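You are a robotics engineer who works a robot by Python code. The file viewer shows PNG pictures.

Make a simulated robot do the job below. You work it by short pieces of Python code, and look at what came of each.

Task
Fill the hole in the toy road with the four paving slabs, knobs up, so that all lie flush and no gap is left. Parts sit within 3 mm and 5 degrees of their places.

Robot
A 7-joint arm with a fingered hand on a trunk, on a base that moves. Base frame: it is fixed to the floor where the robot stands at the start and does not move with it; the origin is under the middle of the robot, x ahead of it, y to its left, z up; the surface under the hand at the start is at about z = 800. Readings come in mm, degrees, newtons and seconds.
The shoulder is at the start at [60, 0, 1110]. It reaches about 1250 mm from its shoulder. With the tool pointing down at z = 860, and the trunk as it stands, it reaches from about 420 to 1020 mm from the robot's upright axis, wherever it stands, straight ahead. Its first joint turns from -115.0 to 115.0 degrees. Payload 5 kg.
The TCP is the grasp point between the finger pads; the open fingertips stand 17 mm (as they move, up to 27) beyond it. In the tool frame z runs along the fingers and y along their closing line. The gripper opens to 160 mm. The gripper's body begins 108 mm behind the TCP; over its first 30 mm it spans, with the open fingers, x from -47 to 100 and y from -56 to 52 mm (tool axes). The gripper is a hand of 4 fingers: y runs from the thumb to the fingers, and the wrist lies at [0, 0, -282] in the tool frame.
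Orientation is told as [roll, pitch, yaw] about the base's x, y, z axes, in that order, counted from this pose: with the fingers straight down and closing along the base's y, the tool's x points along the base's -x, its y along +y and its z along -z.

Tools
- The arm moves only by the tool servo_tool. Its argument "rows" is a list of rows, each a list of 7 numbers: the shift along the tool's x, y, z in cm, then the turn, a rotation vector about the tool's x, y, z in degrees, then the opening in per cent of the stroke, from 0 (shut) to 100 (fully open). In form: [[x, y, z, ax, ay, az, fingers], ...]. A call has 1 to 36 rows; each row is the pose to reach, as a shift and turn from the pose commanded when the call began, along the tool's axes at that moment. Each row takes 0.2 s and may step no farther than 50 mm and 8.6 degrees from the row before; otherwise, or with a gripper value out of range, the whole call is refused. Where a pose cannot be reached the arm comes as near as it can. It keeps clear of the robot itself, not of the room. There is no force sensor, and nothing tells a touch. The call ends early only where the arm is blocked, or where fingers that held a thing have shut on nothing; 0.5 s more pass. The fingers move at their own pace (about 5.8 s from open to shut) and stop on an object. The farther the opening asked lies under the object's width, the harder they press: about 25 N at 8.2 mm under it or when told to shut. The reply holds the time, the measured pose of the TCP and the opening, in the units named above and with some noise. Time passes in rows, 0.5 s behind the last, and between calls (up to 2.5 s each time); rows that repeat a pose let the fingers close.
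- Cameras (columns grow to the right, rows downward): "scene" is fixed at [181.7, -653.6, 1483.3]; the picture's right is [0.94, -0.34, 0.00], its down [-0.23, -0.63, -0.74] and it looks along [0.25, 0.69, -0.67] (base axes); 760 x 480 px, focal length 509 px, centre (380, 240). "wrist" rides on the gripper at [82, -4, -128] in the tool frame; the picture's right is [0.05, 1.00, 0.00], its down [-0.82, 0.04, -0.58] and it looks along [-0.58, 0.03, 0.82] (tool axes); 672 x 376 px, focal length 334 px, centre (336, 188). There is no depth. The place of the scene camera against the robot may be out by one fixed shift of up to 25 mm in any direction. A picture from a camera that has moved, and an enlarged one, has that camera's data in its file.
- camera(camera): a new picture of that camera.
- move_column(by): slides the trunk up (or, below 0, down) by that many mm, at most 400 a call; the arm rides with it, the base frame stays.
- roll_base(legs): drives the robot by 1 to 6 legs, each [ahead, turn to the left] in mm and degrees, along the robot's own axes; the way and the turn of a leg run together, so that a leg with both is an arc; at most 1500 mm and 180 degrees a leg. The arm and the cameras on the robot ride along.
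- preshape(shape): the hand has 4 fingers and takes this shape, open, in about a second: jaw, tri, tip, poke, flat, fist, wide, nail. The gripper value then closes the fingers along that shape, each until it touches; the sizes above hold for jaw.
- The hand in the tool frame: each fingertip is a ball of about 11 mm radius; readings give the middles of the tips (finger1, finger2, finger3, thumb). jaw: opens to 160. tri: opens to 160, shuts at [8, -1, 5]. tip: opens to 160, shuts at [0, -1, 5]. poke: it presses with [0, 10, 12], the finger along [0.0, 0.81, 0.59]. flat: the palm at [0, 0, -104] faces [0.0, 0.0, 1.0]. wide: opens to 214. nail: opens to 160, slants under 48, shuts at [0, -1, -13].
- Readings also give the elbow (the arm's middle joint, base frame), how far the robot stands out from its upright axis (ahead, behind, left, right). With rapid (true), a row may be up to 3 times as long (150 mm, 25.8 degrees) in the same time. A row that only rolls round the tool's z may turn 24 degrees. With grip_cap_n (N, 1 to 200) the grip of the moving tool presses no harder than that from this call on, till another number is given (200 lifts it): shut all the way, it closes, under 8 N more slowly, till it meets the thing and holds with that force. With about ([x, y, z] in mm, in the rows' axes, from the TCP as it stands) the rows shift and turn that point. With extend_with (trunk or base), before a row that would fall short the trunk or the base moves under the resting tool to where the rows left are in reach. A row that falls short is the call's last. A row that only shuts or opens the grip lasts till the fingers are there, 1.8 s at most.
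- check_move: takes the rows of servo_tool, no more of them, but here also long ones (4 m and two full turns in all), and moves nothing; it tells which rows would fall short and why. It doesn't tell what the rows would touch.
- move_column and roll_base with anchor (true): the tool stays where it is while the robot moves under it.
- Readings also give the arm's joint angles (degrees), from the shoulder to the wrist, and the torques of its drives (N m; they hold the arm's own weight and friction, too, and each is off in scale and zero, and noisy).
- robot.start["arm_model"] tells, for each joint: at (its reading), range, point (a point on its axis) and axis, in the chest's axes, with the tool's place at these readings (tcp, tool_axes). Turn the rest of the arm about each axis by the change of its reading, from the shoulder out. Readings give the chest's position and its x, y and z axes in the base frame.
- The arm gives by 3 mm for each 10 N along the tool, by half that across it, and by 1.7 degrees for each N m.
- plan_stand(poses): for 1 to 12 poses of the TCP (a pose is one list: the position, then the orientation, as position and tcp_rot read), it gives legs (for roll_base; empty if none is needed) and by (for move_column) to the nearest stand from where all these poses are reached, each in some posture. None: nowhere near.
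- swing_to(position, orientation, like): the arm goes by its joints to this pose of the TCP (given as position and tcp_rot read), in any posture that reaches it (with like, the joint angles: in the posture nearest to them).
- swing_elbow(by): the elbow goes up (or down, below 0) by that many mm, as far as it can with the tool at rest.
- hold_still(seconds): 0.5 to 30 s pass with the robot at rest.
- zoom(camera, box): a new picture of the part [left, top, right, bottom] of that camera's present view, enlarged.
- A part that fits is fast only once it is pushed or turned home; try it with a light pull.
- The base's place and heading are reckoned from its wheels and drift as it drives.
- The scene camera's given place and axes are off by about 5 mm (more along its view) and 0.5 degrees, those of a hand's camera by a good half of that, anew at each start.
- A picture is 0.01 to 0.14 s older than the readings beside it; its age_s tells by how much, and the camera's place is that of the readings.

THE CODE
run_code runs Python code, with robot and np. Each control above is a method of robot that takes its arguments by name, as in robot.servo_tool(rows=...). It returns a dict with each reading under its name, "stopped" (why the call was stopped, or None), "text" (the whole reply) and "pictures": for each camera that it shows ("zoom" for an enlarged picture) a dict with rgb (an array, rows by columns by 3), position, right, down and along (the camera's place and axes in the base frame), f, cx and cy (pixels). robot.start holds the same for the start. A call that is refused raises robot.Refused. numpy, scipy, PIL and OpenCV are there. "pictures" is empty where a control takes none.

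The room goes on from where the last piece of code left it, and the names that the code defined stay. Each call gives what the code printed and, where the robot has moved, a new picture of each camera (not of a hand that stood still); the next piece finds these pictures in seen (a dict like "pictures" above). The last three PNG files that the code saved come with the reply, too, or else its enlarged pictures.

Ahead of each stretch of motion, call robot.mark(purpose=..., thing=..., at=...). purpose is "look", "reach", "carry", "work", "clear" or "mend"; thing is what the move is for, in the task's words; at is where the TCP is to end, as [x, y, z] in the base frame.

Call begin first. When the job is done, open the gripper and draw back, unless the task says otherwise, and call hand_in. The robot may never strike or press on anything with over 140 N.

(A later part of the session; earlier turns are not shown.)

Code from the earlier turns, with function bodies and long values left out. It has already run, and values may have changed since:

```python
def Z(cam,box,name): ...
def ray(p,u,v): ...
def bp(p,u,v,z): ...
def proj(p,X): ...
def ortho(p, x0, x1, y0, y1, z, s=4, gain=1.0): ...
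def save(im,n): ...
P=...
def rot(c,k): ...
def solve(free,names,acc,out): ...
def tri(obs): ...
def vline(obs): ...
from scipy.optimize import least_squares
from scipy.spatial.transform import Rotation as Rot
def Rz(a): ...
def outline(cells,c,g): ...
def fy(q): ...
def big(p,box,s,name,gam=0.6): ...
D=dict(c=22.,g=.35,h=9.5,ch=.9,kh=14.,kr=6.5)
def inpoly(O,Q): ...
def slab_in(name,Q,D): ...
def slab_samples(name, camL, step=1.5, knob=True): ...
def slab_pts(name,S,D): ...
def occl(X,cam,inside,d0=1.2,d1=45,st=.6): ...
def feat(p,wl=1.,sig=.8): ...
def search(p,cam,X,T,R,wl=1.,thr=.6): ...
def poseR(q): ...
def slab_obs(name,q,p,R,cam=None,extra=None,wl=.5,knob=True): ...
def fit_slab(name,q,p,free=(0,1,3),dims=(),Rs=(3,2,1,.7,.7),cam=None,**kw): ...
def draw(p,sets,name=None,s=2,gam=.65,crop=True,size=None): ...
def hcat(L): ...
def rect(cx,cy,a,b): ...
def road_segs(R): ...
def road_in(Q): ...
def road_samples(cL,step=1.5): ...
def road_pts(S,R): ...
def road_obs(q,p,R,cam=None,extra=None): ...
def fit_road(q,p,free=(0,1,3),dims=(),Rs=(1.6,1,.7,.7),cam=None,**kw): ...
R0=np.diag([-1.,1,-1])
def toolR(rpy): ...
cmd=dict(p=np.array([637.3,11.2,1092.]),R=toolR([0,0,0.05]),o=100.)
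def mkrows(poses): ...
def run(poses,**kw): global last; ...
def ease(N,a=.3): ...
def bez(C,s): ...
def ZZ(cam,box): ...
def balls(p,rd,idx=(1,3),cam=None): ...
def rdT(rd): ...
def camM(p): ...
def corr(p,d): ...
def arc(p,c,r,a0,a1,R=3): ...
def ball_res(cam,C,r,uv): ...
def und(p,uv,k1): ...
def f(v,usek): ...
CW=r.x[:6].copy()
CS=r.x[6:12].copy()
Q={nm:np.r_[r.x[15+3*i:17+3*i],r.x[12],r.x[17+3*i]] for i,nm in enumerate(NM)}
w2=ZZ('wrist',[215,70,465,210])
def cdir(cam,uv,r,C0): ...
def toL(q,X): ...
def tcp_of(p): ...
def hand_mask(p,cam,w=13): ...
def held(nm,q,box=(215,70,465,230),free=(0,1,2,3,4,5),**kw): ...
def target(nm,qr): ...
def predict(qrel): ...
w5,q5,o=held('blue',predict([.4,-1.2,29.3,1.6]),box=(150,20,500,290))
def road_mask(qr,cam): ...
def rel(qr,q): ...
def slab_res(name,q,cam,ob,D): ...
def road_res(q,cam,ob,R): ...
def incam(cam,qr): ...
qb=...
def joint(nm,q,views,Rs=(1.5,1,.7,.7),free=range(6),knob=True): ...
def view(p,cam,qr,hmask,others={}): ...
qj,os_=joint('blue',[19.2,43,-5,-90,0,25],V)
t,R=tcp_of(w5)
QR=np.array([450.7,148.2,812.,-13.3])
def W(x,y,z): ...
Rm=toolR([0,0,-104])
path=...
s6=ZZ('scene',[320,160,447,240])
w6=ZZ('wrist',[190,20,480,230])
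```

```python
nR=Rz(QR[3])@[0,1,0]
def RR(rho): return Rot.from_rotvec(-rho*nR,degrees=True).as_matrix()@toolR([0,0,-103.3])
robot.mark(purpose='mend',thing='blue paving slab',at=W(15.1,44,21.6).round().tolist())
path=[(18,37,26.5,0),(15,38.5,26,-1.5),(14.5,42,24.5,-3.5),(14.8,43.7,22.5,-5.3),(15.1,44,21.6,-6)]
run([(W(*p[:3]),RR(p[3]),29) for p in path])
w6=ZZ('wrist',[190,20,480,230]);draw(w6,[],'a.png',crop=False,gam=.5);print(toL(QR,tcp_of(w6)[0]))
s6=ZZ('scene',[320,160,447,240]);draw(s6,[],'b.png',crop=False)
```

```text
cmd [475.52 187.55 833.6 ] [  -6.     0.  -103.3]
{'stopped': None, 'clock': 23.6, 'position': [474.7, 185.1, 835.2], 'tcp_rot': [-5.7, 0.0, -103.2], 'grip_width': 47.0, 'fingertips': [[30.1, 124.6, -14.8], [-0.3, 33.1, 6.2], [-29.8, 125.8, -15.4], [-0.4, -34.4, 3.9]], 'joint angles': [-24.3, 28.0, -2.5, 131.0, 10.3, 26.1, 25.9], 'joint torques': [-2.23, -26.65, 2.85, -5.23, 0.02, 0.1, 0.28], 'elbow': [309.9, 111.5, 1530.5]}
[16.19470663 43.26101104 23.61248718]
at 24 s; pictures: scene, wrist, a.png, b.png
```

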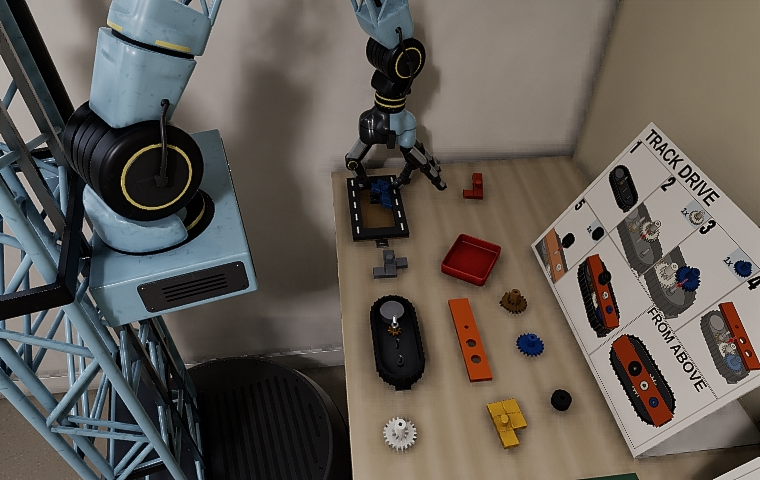

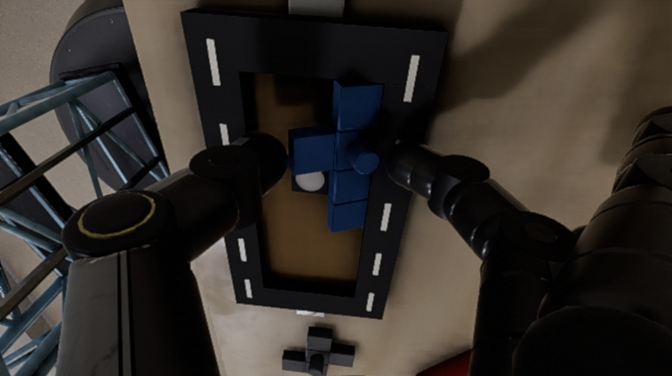

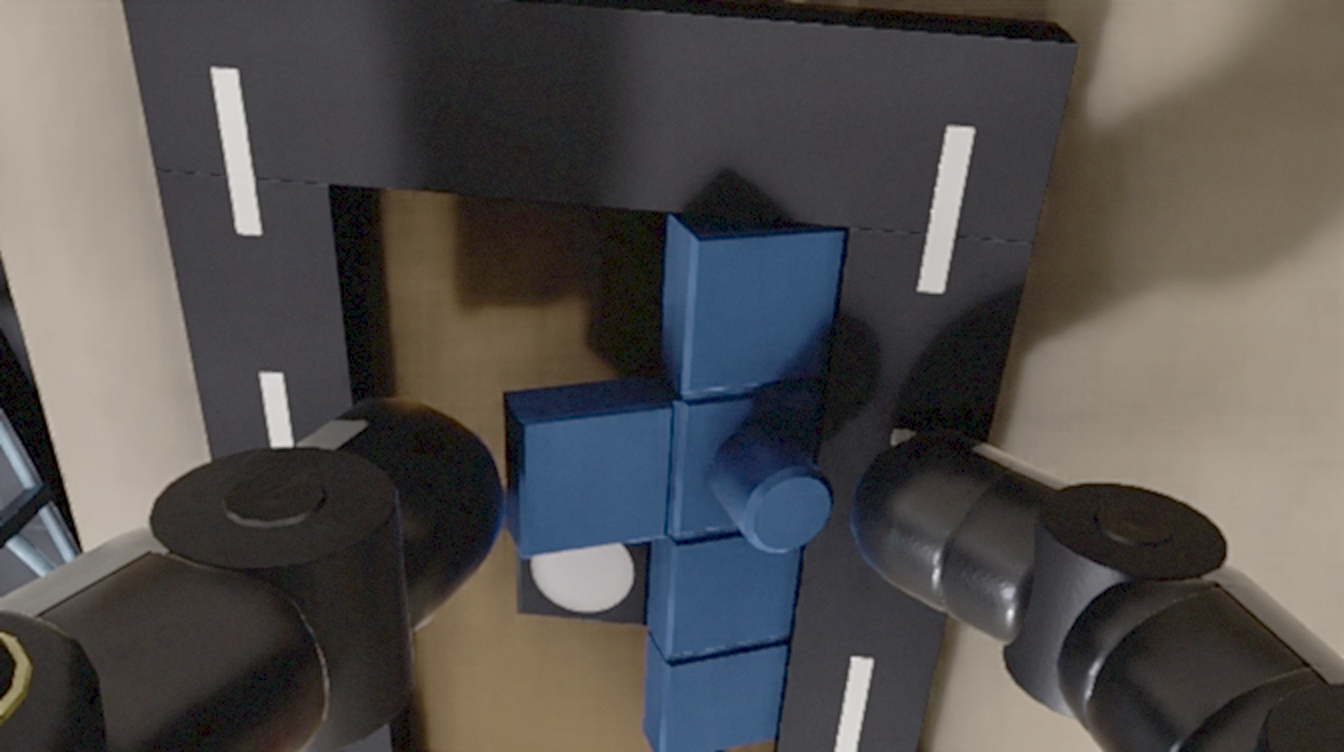

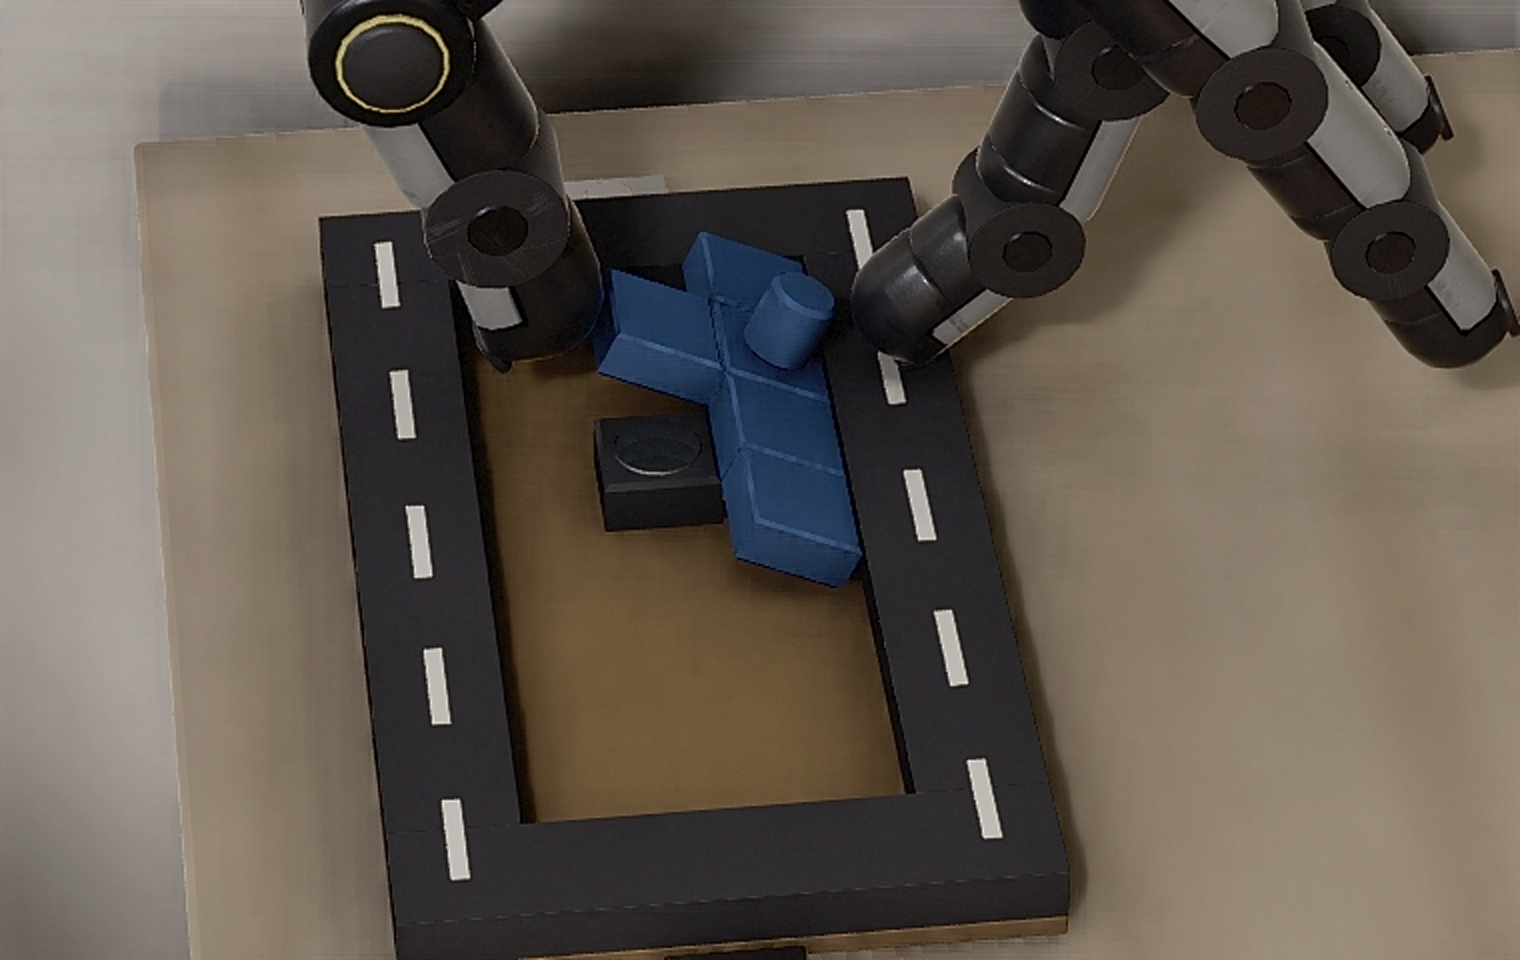

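```python
QRS=qb.copy()
def look_road(w,box=(150,10,520,290),others={},sbox=(320,160,447,240)):
    pw=ZZ('wrist',box);ps=ZZ('scene',sbox);cw=corr(pw,CW);cs=corr(ps,CS);hw=hand_mask(pw,cw,w);hs=hand_mask(pw,cs,w)
    def ex(X):
        m=hw(X);XL=toL(QR,X);cL=toL(QR,cw['position'])
        for k,q in others.items(): m|=occl(toL(q,XL),toL(q,cL),lambda Y:slab_in(k,Y,{**D,'g':-1.8,'h':11.5}),.1,70)
        return m
    qa,o=fit_road([*QR[:2],811.5,QR[3],0,0],pw,free=(0,1,2,3),cam=cw,Rs=(2.5,1.6,1),extra=ex)
    qa,o=fit_road(qa,pw,free=range(6),cam=cw,Rs=(1,.7),extra=ex)
    t,R=tcp_of(pw);print('tcp in road: seen',toL(qa,t).round(2),'read',toL(QR,t).round(2),'cmd',toL(QR,cmd['p']).round(2))
    return [view(pw,cw,qa,hw),view(ps,cs,QRS,hs)],o,qa
V,o,qa=look_road(46,others={'blue':qj})
qj,os_=joint('blue',qj+[0,.7,0,0,0,0],V)
for c,r_,aw,as_ in[([-20,44,22],13,arc(w6,(204,245),48,-55,30,5),arc(s6,(264,146),37,-20,80,4)),([47,44,13],11,arc(w6,(468,256),41,120,235,5),arc(s6,(457,151),31,120,220,4))]:
    r=least_squares(lambda C:np.r_[ball_res(incam(corr(w6,CW),qa),C,r_,aw),ball_res(V[1][1],C,r_,as_)],c,loss='cauchy',f_scale=.3);print(r.x.round(1),np.median(abs(r.fun)))
for pt in[(0,-32.5,9),(0,-32.5,1),(0,6.5,23)]: print((poseR(qj)@pt+qj[:3]).round(1))
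save(hcat([draw(V[0][0],[o,os_[0]]),draw(V[1][0],[os_[1]])]),'a.png')
```

```text
road [451.38 147.54 812.56 -13.31   0.     0.  ] {} n 304 med 0.114
road [451.31 147.56 812.73 -13.28  -0.21  -0.35] {} n 304 med 0.111
tcp in road: seen [15.63 43.68 22.87] read [16.19 43.26 23.61] cmd [15.1 44.  21.6]
blue joint [ 19.68  44.32  -5.16 -90.1   -0.17  24.89] [150, 163] 0.047
[-20.5  44.3  21.8] 0.09646715604159173
[49.3 44.6 12.2] 0.13816676530356098
[-6.  44.4 16.7]
[-9.4 44.4  9.4]
[35.3 44.4 13. ]
at 24 s; pictures: a.png
```

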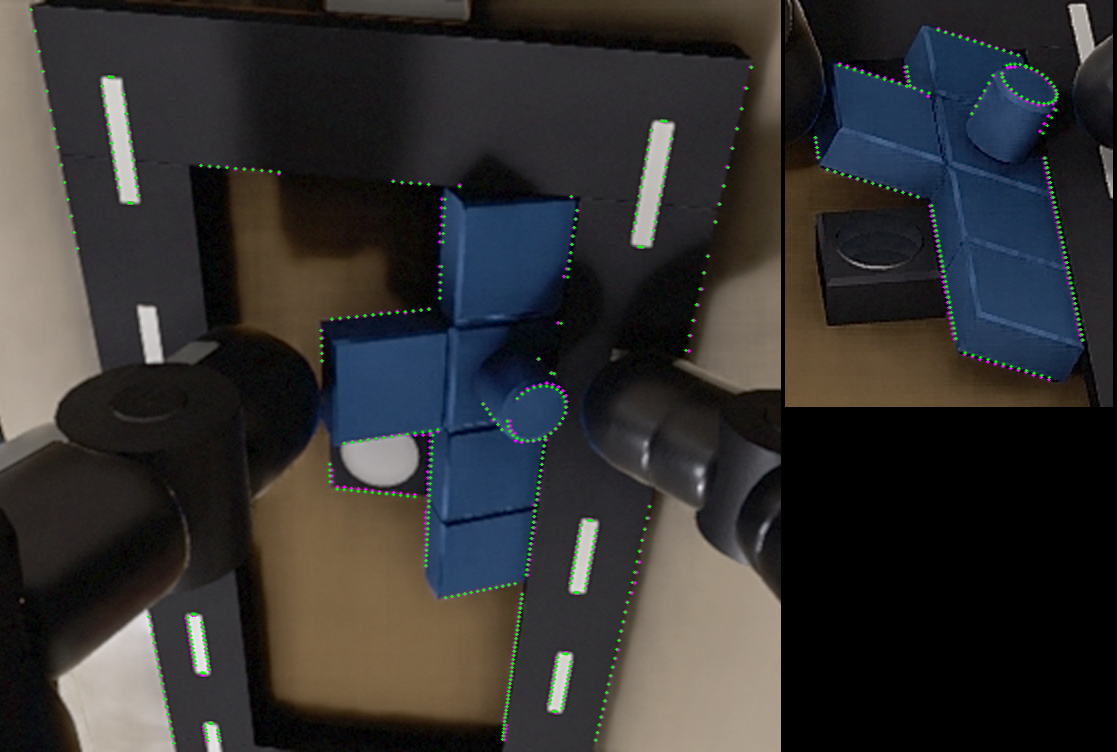

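```python
run([(W(14.5,44,21.3),RR(-6),o) for o in(26,22,22)],grip_cap_n=6)
V,o,qa=look_road(39,others={'blue':qj})
qj,os_=joint('blue',qj,V,Rs=(2.5,1.5,1,.7))
save(hcat([draw(V[0][0],[o,os_[0]]),draw(V[1][0],[os_[1]],crop=False)[100:700,400:1100]]),'a.png')
```

```text
cmd [474.93 187.68 833.3 ] [  -6.     0.  -103.3]
{'stopped': None, 'clock': 24.9, 'position': [476.8, 186.6, 833.9], 'tcp_rot': [-5.8, 0.1, -103.2], 'grip_width': 39.5, 'fingertips': [[30.5, 103.3, 0.7], [-0.2, 29.2, 4.8], [-29.6, 103.2, 1.3], [-0.1, -31.0, 3.8]], 'joint angles': [-24.2, 28.1, -2.4, 131.0, 10.4, 26.0, 25.8], 'joint torques': [-1.77, -27.18, 2.53, -4.75, -0.04, 0.48, 0.31], 'elbow': [309.0, 107.8, 1530.5]}
road [450.27 148.25 811.08 -13.27   0.     0.  ] {} n 294 med 0.107
road [450.23 148.25 811.16 -13.25  -0.15  -0.16] {} n 292 med 0.105
tcp in road: seen [15.09 44.17 22.05] read [14.51 44.17 21.18] cmd [14.5 44.  21.3]
blue joint [ 19.63  44.92  -4.08 -90.07  -0.59  23.22] [147, 87] 0.101
at 25 s; pictures: scene, wrist, a.png
```

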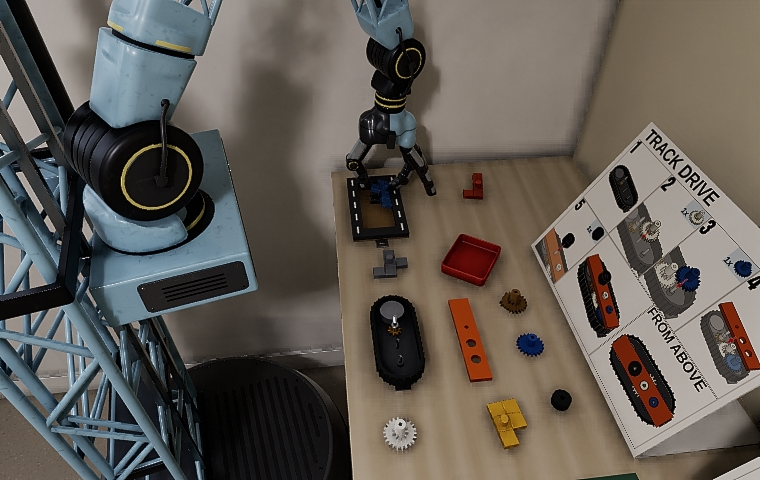

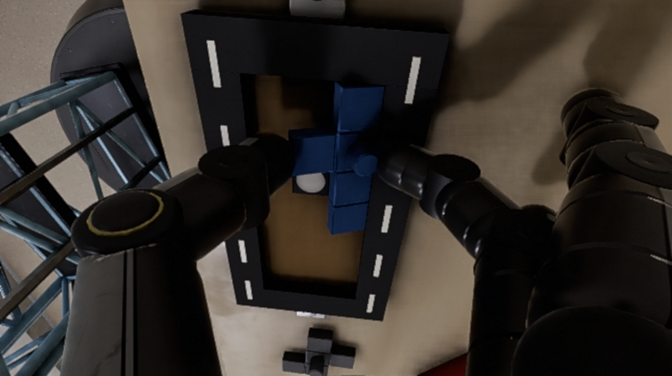

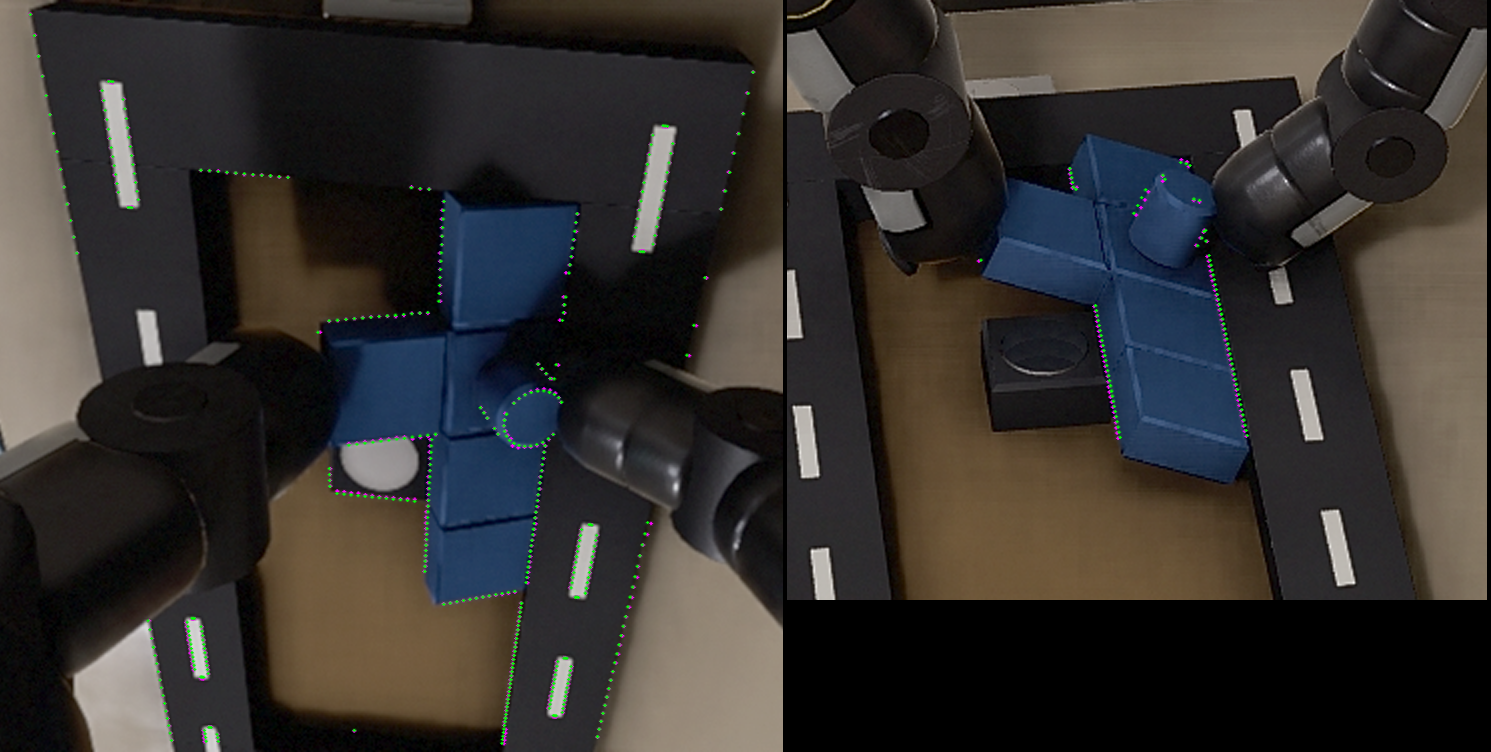

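```python
def mp(Ax,Az,d,y):
    c,s_=np.cos(np.radians(d)),np.sin(np.radians(d));return W(Ax-.6+5.1*c-22*s_,y,Az-.75+5.1*s_+22*c),RR(-6+d)
robot.mark(purpose='mend',thing='blue paving slab',at=mp(11,-3,16,43.4)[0].round().tolist())
run([(*mp(10+1.0*s**2,0.1+.3*s,16*s,44-.6*s),22) for s in ease(11,.4)])
V,o,qa=look_road(39,others={'blue':np.array([21.4,44.3,-1,-90,0,7])})
qj,os_=joint('blue',[21.4,44.3,-1,-90,0,7],V,Rs=(3,2.5,1.5,1,.7))
save(hcat([draw(V[0][0],[o,os_[0]]),draw(V[1][0],[os_[1]],crop=False)[100:700,400:1100]]),'a.png')
```

```text
cmd [469.67 188.31 834.2 ] [  10.     0.  -103.3]
{'stopped': None, 'clock': 27.4, 'position': [469.1, 187.1, 836.4], 'tcp_rot': [9.9, -0.1, -103.4], 'grip_width': 38.3, 'fingertips': [[30.3, 100.4, 1.9], [0.0, 27.7, 5.6], [-30.9, 100.9, 3.0], [-0.3, -29.6, 2.8]], 'joint angles': [-44.2, 25.6, -17.0, 139.6, 3.7, 8.6, 39.0], 'joint torques': [-2.04, -22.91, 1.28, -3.45, -0.13, 0.04, 0.32], 'elbow': [251.1, 167.0, 1541.5]}
road [452.69 148.34 812.1  -13.27   0.     0.  ] {} n 298 med 0.146
road [452.55 148.35 811.79 -13.28  -0.23  -0.66] {} n 289 med 0.109
tcp in road: seen [ 9.59 43.98 24.55] read [11.04 44.58 24.4 ] cmd [ 9.24 43.4  22.2 ]
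blue joint [ 20.46  43.03  -4.38 -89.56   0.5   12.75] [112, 94] 0.065
at 27 s; pictures: scene, wrist, a.png
```

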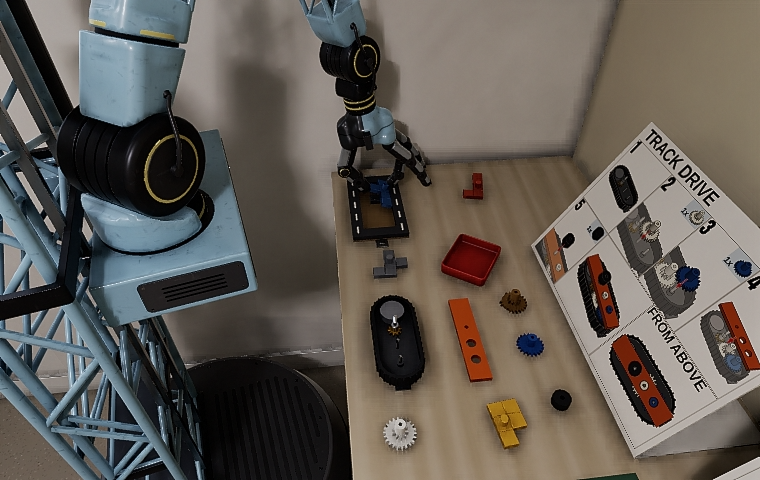

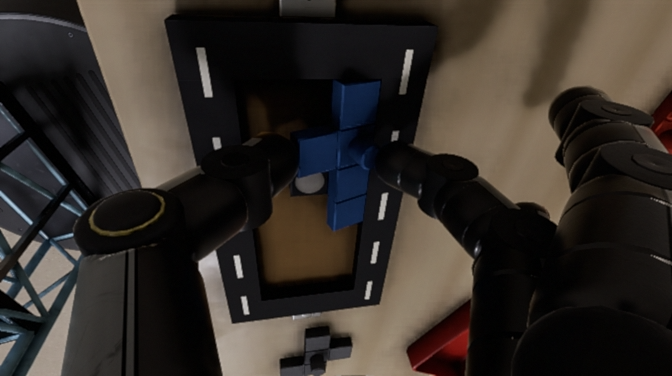

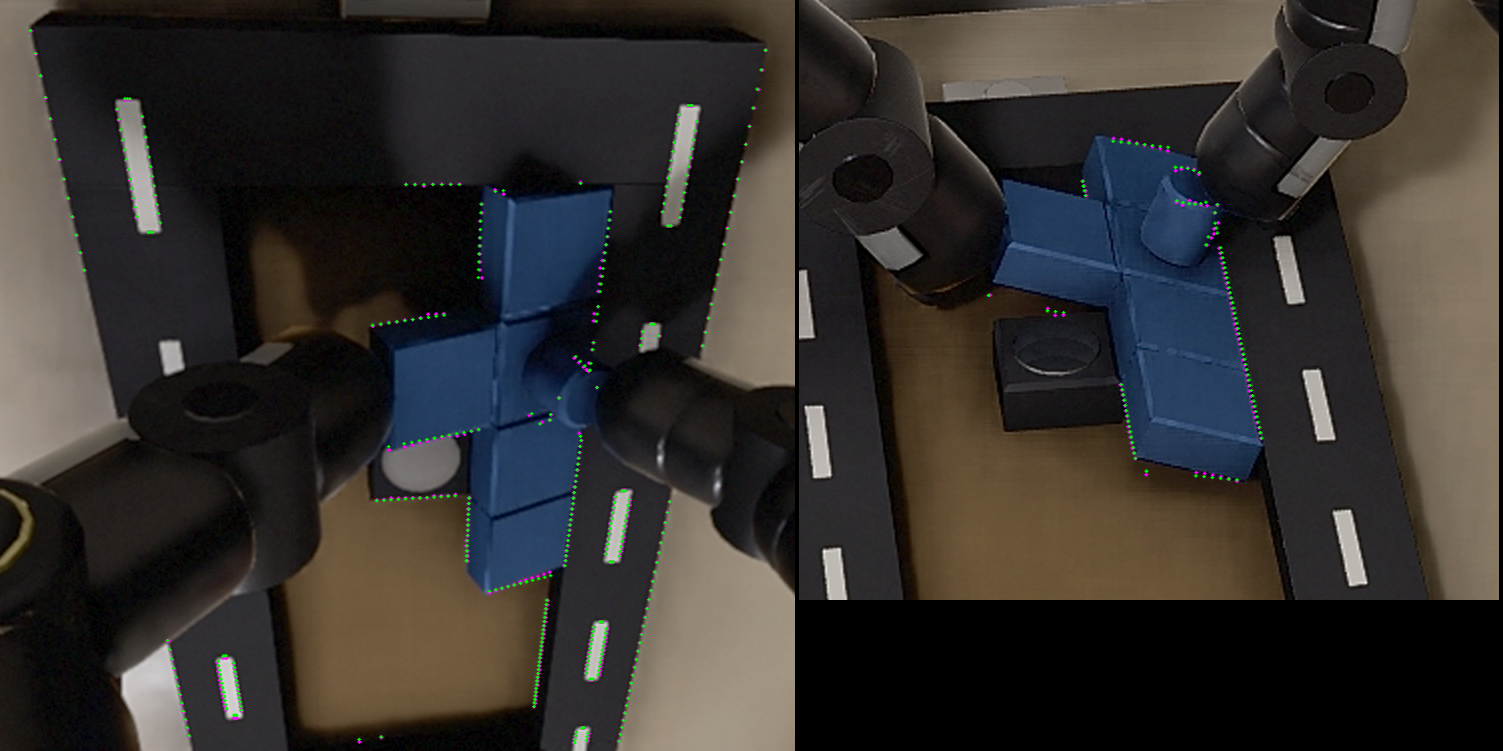

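```python
best=None
for th in(15,17,19):
    for y in(43.8,44.8):
        q_,os_=joint('blue',[10.3+10.5*np.cos(np.radians(th)),y,-10.5*np.sin(np.radians(th)),-90,0,th],V,Rs=(1.5,1,.7))
qj=q_
s7=ZZ('scene',[320,160,447,240]);big(s7,[220,50,490,300],5,'b.png',.5)
save(hcat([draw(V[0][0],[os_[0]],s=4),draw(V[1][0],[os_[1]],s=4)]),'a.png')
w7=ZZ('wrist',[270,70,410,150]);draw(w7,[],'c.png',crop=False,gam=.45);
```

```text
blue joint [ 19.92  44.6   -3.12 -89.46   0.71  16.65] [124, 113] 0.047
blue joint [ 19.86  44.75  -3.07 -89.53   0.48  17.33] [126, 101] 0.047
blue joint [ 19.96  44.45  -3.92 -89.68  -0.18  18.53] [127, 115] 0.047
blue joint [ 19.82  44.82  -3.39 -89.63  -0.04  18.61] [127, 92] 0.047
blue joint [ 19.9   44.61  -3.67 -89.65  -0.09  18.56] [126, 104] 0.054
blue joint [ 19.85  44.79  -3.58 -89.74  -0.23  19.13] [135, 90] 0.064
at 27 s; pictures: b.png, a.png, c.png
```

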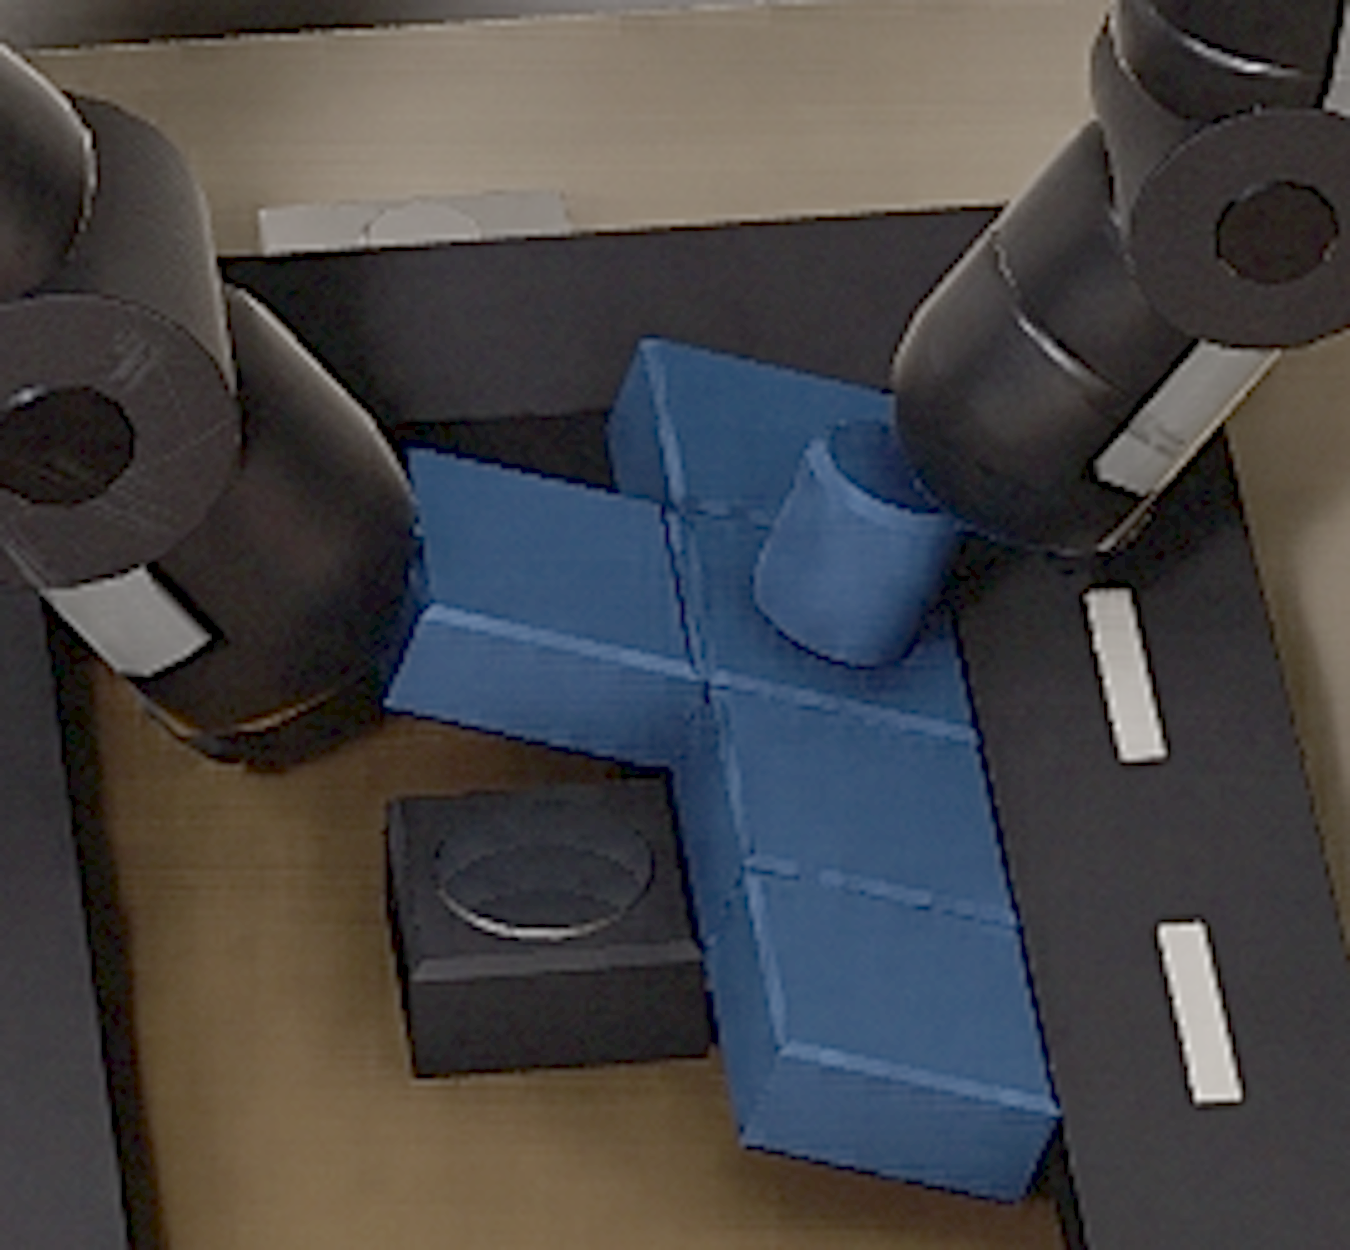

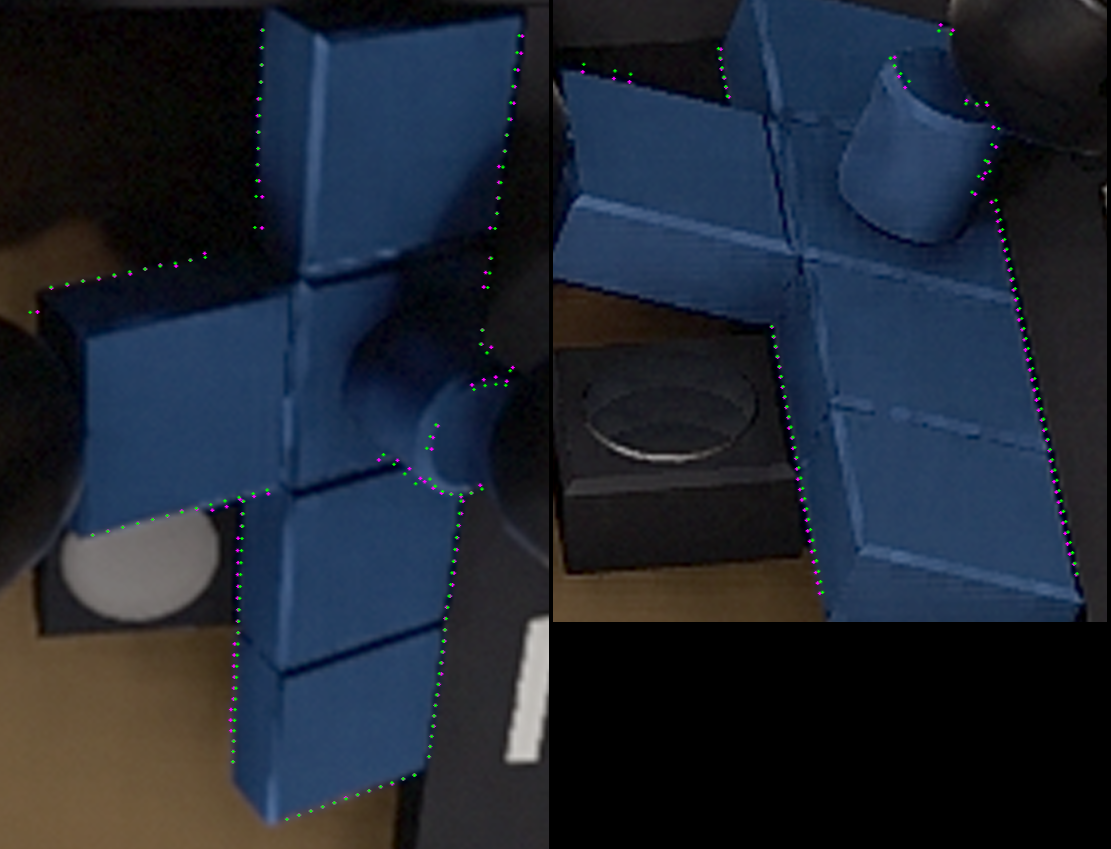

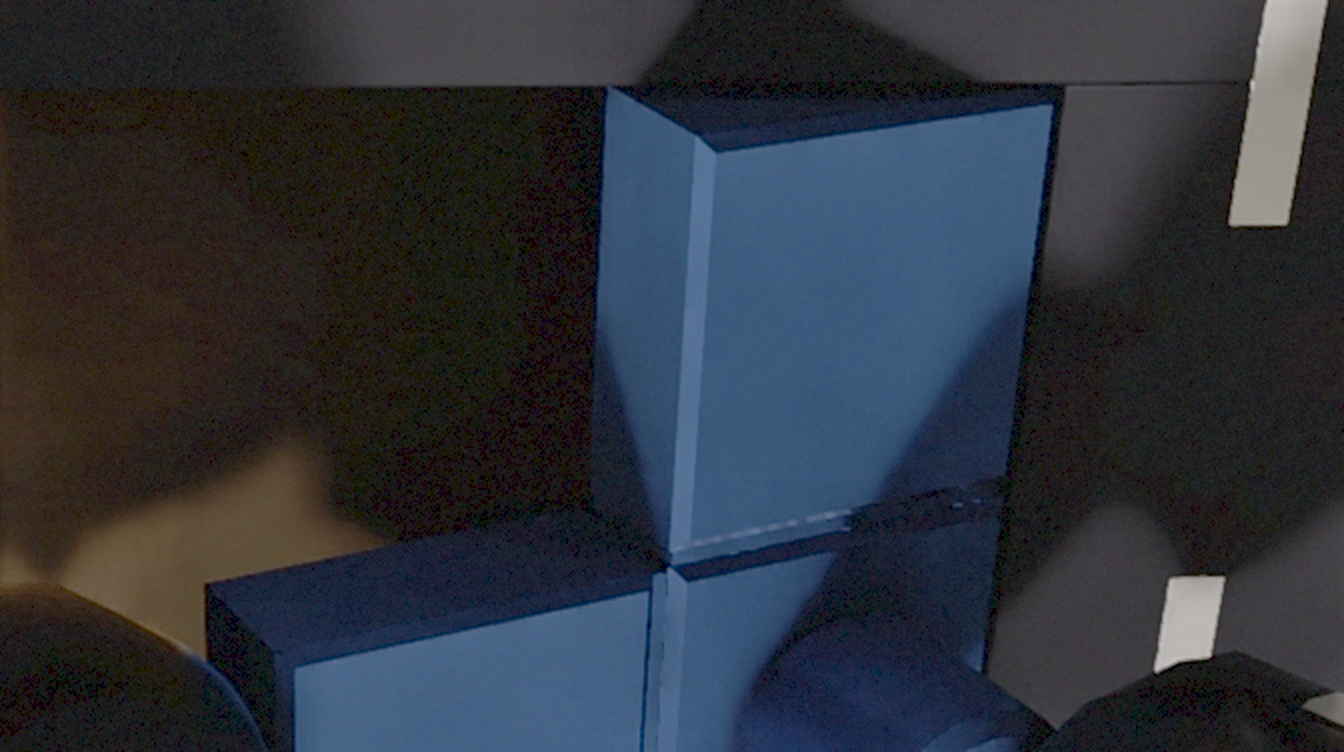

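```python
# corner-point fit: slab sizes, road sizes, pose
def sl(v):
    g,h,ch,kh,kr=v;a=11-g
    return dict(
    w2=[((-22-a,-a,0),(568,74)),((-22-a,a,0),(1048,86)),((-22-a,-a,h-ch),(559,133)),((-22-a,a,h-ch),(1064,145)),((-22-a+ch,-a+ch,h),(578,158)),((-22-a+ch,a-ch,h),(1047,168)),
        ((-a,-22-a,0),(103,538)),((-a,-22-a,h-ch),(79,610)),((-a+ch,-22-a+ch,h),(98,634)),((-a,-a,h-ch),(563,618)),((-a,a,h-ch),(1030,626)),((-a+ch,-a+ch,h),(580,641)),((-a+ch,a-ch,h),(1014,650)),((-a,-22+a,h-ch),(543,618)),
        ((0,0,h+kh),(795,994)),((-kr,0,h),(797,720)),((-kr,0,h+kh-ch),(798,850)),((0,kr,h+kh-ch),(944,982)),((0,-kr,h+kh-ch),(647,977))],
    w7=[((-22-a,-a,0),(607,88)),((-22-a,-a,h-ch),(697,136)),((-22-a+ch,-a+ch,h),(717,152)),((-22-a+ch,a-ch,h),(1053,105)),((-a,-22-a,0),(207,585)),((-a,-22-a,h-ch),(277,652)),((-a+ch,-22-a+ch,h),(296,667)),((-a+ch,-22+a-ch,h),(650,592)),((-a+ch,-a+ch,h),(688,582))],
    s7=[((44+a,-a,0),(741,1143)),((44+a,a,0),(1017,1203)),((44+a,-a,h-ch),(778,1057)),((44+a,a,h-ch),(1059,1115)),((a,-22-a,0),(385,708)),((a-ch,-22-a+ch,h),(433,604)),((-a+ch,-22-a+ch,h),(412,447)),((-22-a+ch,-a+ch,h),(652,339)),((a,-a,0),(675,771))])
def rd_(v):
    ix,iy,px,dep,ch=v
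    return dict(w7=[((ix,iy,0),(1063,86))],s7=[((-px,22-px,-dep),(422,1077)),((px,22-px,-dep),(712,1055)),((-px,22-px,-ch),(412,982))])
CAMS=dict(w2=(corr(w2,CW),4,(130,0)),w7=(incam(corr(w7,CW),qa),2,(0,0)),s7=(incam(corr(s7,CS),QRS),5,(220,50)))
def f(v):
    r=[]
    for k,L in sl(v[:5]).items():
        c,s_,o=CAMS[k];q=v[5:9] if k=='w2' else v[9:15];X=np.array([a for a,b in L])@poseR(q).T+q[:3]
        r.append((proj(c,X)-(np.array([b for a,b in L])/s_+o)).ravel())
    for k,L in rd_([*v[15:19],v[2]]).items():
        c,s_,o=CAMS[k];r.append((proj(c,np.array([a for a,b in L]))-(np.array([b for a,b in L])/s_+o)).ravel())
    return np.concatenate(r)
r=least_squares(f,np.r_[.4,9,.8,14,6.5,Q['blue'],qj,33.3,77.3,10.6,9]);print(r.x.round(2));print(r.fun.round(1))
q=r.x[9:15];a=11-r.x[0];h=r.x[1]
for x in(-32,11,33,54): print([(poseR(q)@p+q[:3]).round(2).tolist() for p in[(x,-a,0),(x,a,0),(x,a,h-.8)]])
c=CAMS['w7'][0];print(bp(c,995/2,640/2,0),bp(c,1063/2,86/2,0),bp(c,300/2,87/2,0))
```

```text
[  0.44   8.79   0.7   13.8    6.44 676.8   42.81 798.49   1.75  20.48  44.16  -4.2  -90.12  -0.61  20.8   33.31  76.95  10.5    9.23]
[-0.4  0.3  0.5 -0.1  0.1  0.8  0.   0.5 -0.5  0.2  0.1  0.2 -0.1 -0.5 -0.4  0.2 -1.4 -0.4  0.5  0.4 -0.1  0.4  0.  -0.1  0.1 -0.5  0.6  0.3  0.4 -1.2 -0.4
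 -1.9  0.6  0.6 -0.4  0.3  0.7  0.4  1.1 -0.8 -0.3  0.3 -0.5  1.1 -0.6  0.  -0.5 -0.7 -0.2 -0.4  0.3  0.4 -0.3 -0.4 -0.1  0.4  0.1 -0.2  0.5  0.4  0.8 -0.7
  0.3  0.5  0.6 -1.   0.8 -0.1 -0.3 -0.5  1.5  0.3 -0.5 -0.2  0.   0.  -1.5 -0.  -1.2  0.1  0.1  0.1]
[[10.61, 76.2, -0.81], [30.35, 76.11, -8.3], [33.18, 76.19, -0.83]]
[[10.61, 33.2, -0.33], [30.35, 33.11, -7.82], [33.18, 33.2, -0.36]]
[[10.61, 11.2, -0.08], [30.35, 11.12, -7.58], [33.18, 11.2, -0.11]]
[[10.61, -9.8, 0.15], [30.34, -9.88, -7.35], [33.18, -9.8, 0.12]]
[33.60255341 46.34612477  0.        ] [33.3132211  76.95123141  0.        ] [-4.45060735 77.04256598  0.        ]
at 27 s; pictures: none, as the robot has not moved
```

```python
D.update(g=.42,h=9.,ch=.75,kh=14.)
def slab_pts(name,S,D):
    O=outline(P[name],D['c'],D['g']);k=S[:,0];i=S[:,1].astype(int)
    a=O[i];b=O[(i+1)%len(O)];t=(b-a)/np.linalg.norm(b-a,axis=1)[:,None];m=np.c_[t[:,1],-t[:,0]]
    X=np.c_[a+(b-a)*S[:,2:3]-m*D['ch']*(S[:,3]*(k==1))[:,None],np.where(k==0,0,D['h']-D['ch']*(1-S[:,3]))];T=np.c_[t,0*k]
    th=np.radians(S[:,2]);c,s=np.cos(th),np.sin(th)
    j=k==2;r=D['kr']-D['ch'];X[j]=np.c_[r*c,r*s,0*c+D['h']+D['kh']][j];T[j]=np.c_[-s,c,0*c][j]
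    j=k==3;X[j]=np.c_[D['kr']*c,D['kr']*s,D['h']+D['kh']*S[:,3]][j];T[j]=[0,0,1]
    return X,T
qj=r.x[9:15].copy()
robot.mark(purpose='mend',thing='blue paving slab',at=W(32.5,38,37).round().tolist())
path=[(8,43.4,22.5,10),(7,43.4,24,9.7),(7,43.4,27,9),(8,43,32,7.7),(11,42,37,6),(17,41,40,4),(24,39.5,40.5,2.3),(29.5,38.5,39.5,1),(32,38,38,.2),(32.5,38,37,0)]
run([(W(*p[:3]),RR(p[3]),29) for p in path])
V,o,qa=look_road(46,others={'blue':qj})
for q0 in([19.7,44.3,-4.8,-90,0,25],qj): q_,os_=joint('blue',q0,V,Rs=(1.5,1,.7))
save(hcat([draw(V[0][0],[o,os_[0]]),draw(V[1][0],[os_[1]],crop=False)[100:700,400:1100]]),'a.png')
```

```text
cmd [491.07 177.7  849.  ] [   0.     0.  -103.3]
{'stopped': None, 'clock': 29.8, 'position': [490.7, 176.6, 849.5], 'tcp_rot': [0.0, -0.1, -103.3], 'grip_width': 45.4, 'fingertips': [[30.3, 124.5, -15.1], [-0.5, 33.7, 7.0], [-29.6, 124.5, -14.8], [-0.2, -36.0, 4.3]], 'joint angles': [-28.4, 25.6, -7.0, 132.5, 8.0, 22.4, 28.0], 'joint torques': [-1.33, -27.38, 1.93, -6.77, -0.04, -0.22, 0.23], 'elbow': [284.1, 118.1, 1541.8]}
road [450.25 148.54 811.5  -13.32   0.     0.  ] {} n 373 med 0.112
road [450.21 148.57 811.61 -13.29  -0.14  -0.23] {} n 374 med 0.119
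tcp in road: seen [32.8  37.77 37.04] read [32.07 38.08 36.74] cmd [32.5 38.  37. ]
blue joint [ 20.03  44.17  -3.88 -90.08  -0.67  23.5 ] [154, 142] 0.069
blue joint [ 20.09  44.17  -3.85 -90.09  -0.72  23.24] [152, 144] 0.07
at 30 s; pictures: scene, wrist, a.png
```

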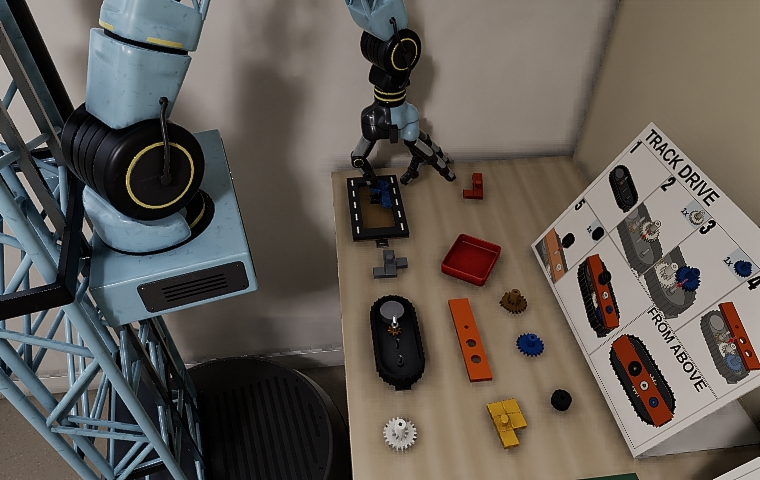

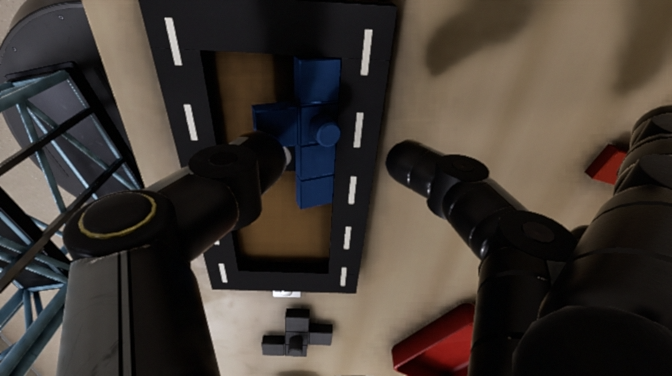

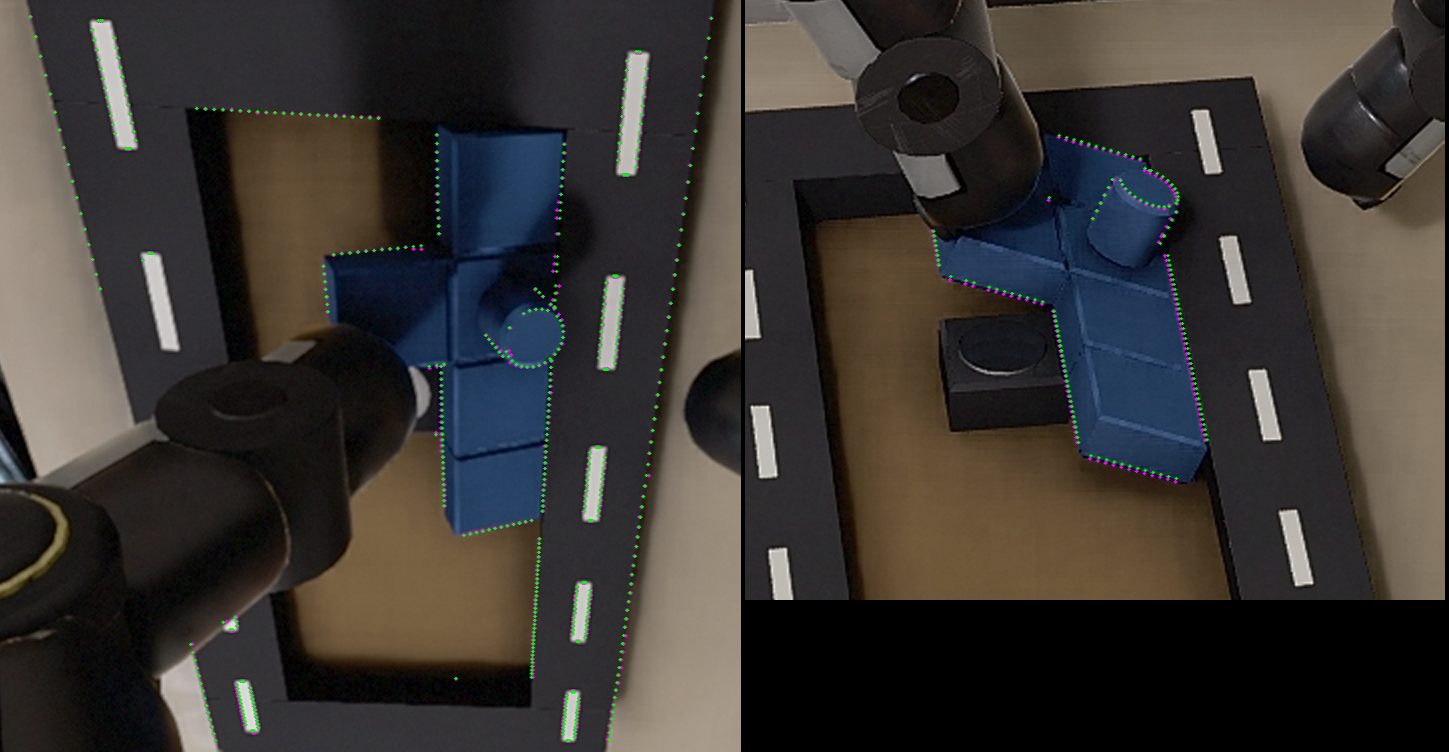

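```python
robot.mark(purpose='mend',thing='blue paving slab',at=W(29,38,18).round().tolist())
path=[(32.5,35),(32.3,33.3),(31.5,32),(30.6,30.7),(29.8,29.4),(29.3,28),(29,26.5),(29,25)]
run([(W(x,38,z),RR(0),29) for x,z in path])
V,o,qa=look_road(46,others={'blue':qj})
for q0 in([21,44.3,-6,-90,0,12],[21,44.3,-2,-90,0,7]): q_,os_=joint('blue',q0,V,Rs=(3,2,1.5,1,.7))
save(hcat([draw(V[0][0],[o,os_[0]]),draw(V[1][0],[os_[1]],crop=False)[100:700,400:1100]]),'a.png')
```

```text
cmd [487.66 178.51 837.  ] [   0.     0.  -103.3]
{'stopped': None, 'clock': 31.9, 'position': [486.9, 178.5, 843.5], 'tcp_rot': [-0.9, 0.1, -103.0], 'grip_width': 46.3, 'fingertips': [[30.3, 124.5, -15.1], [-0.5, 33.7, 7.0], [-29.6, 124.5, -14.8], [0.2, -33.3, 2.7]], 'joint angles': [-27.7, 26.4, -6.1, 132.4, 8.6, 22.4, 27.4], 'joint torques': [-2.2, -20.82, 3.42, -3.53, 0.19, -0.69, 0.32], 'elbow': [293.0, 114.6, 1537.3]}
road [450.71 148.73 810.89 -13.24   0.     0.  ] {} n 362 med 0.115
road [450.67 148.77 810.98 -13.23  -0.1   -0.22] {} n 361 med 0.117
tcp in road: seen [28.79 38.29 31.18] read [28.46 38.9  30.25] cmd [29. 38. 25.]
blue joint [ 20.33  44.02  -4.23 -90.05  -0.34  20.73] [160, 139] 0.045
blue joint [ 20.35  44.04  -4.22 -90.05  -0.3   20.69] [160, 139] 0.046
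at 32 s; pictures: scene, wrist, a.png
```

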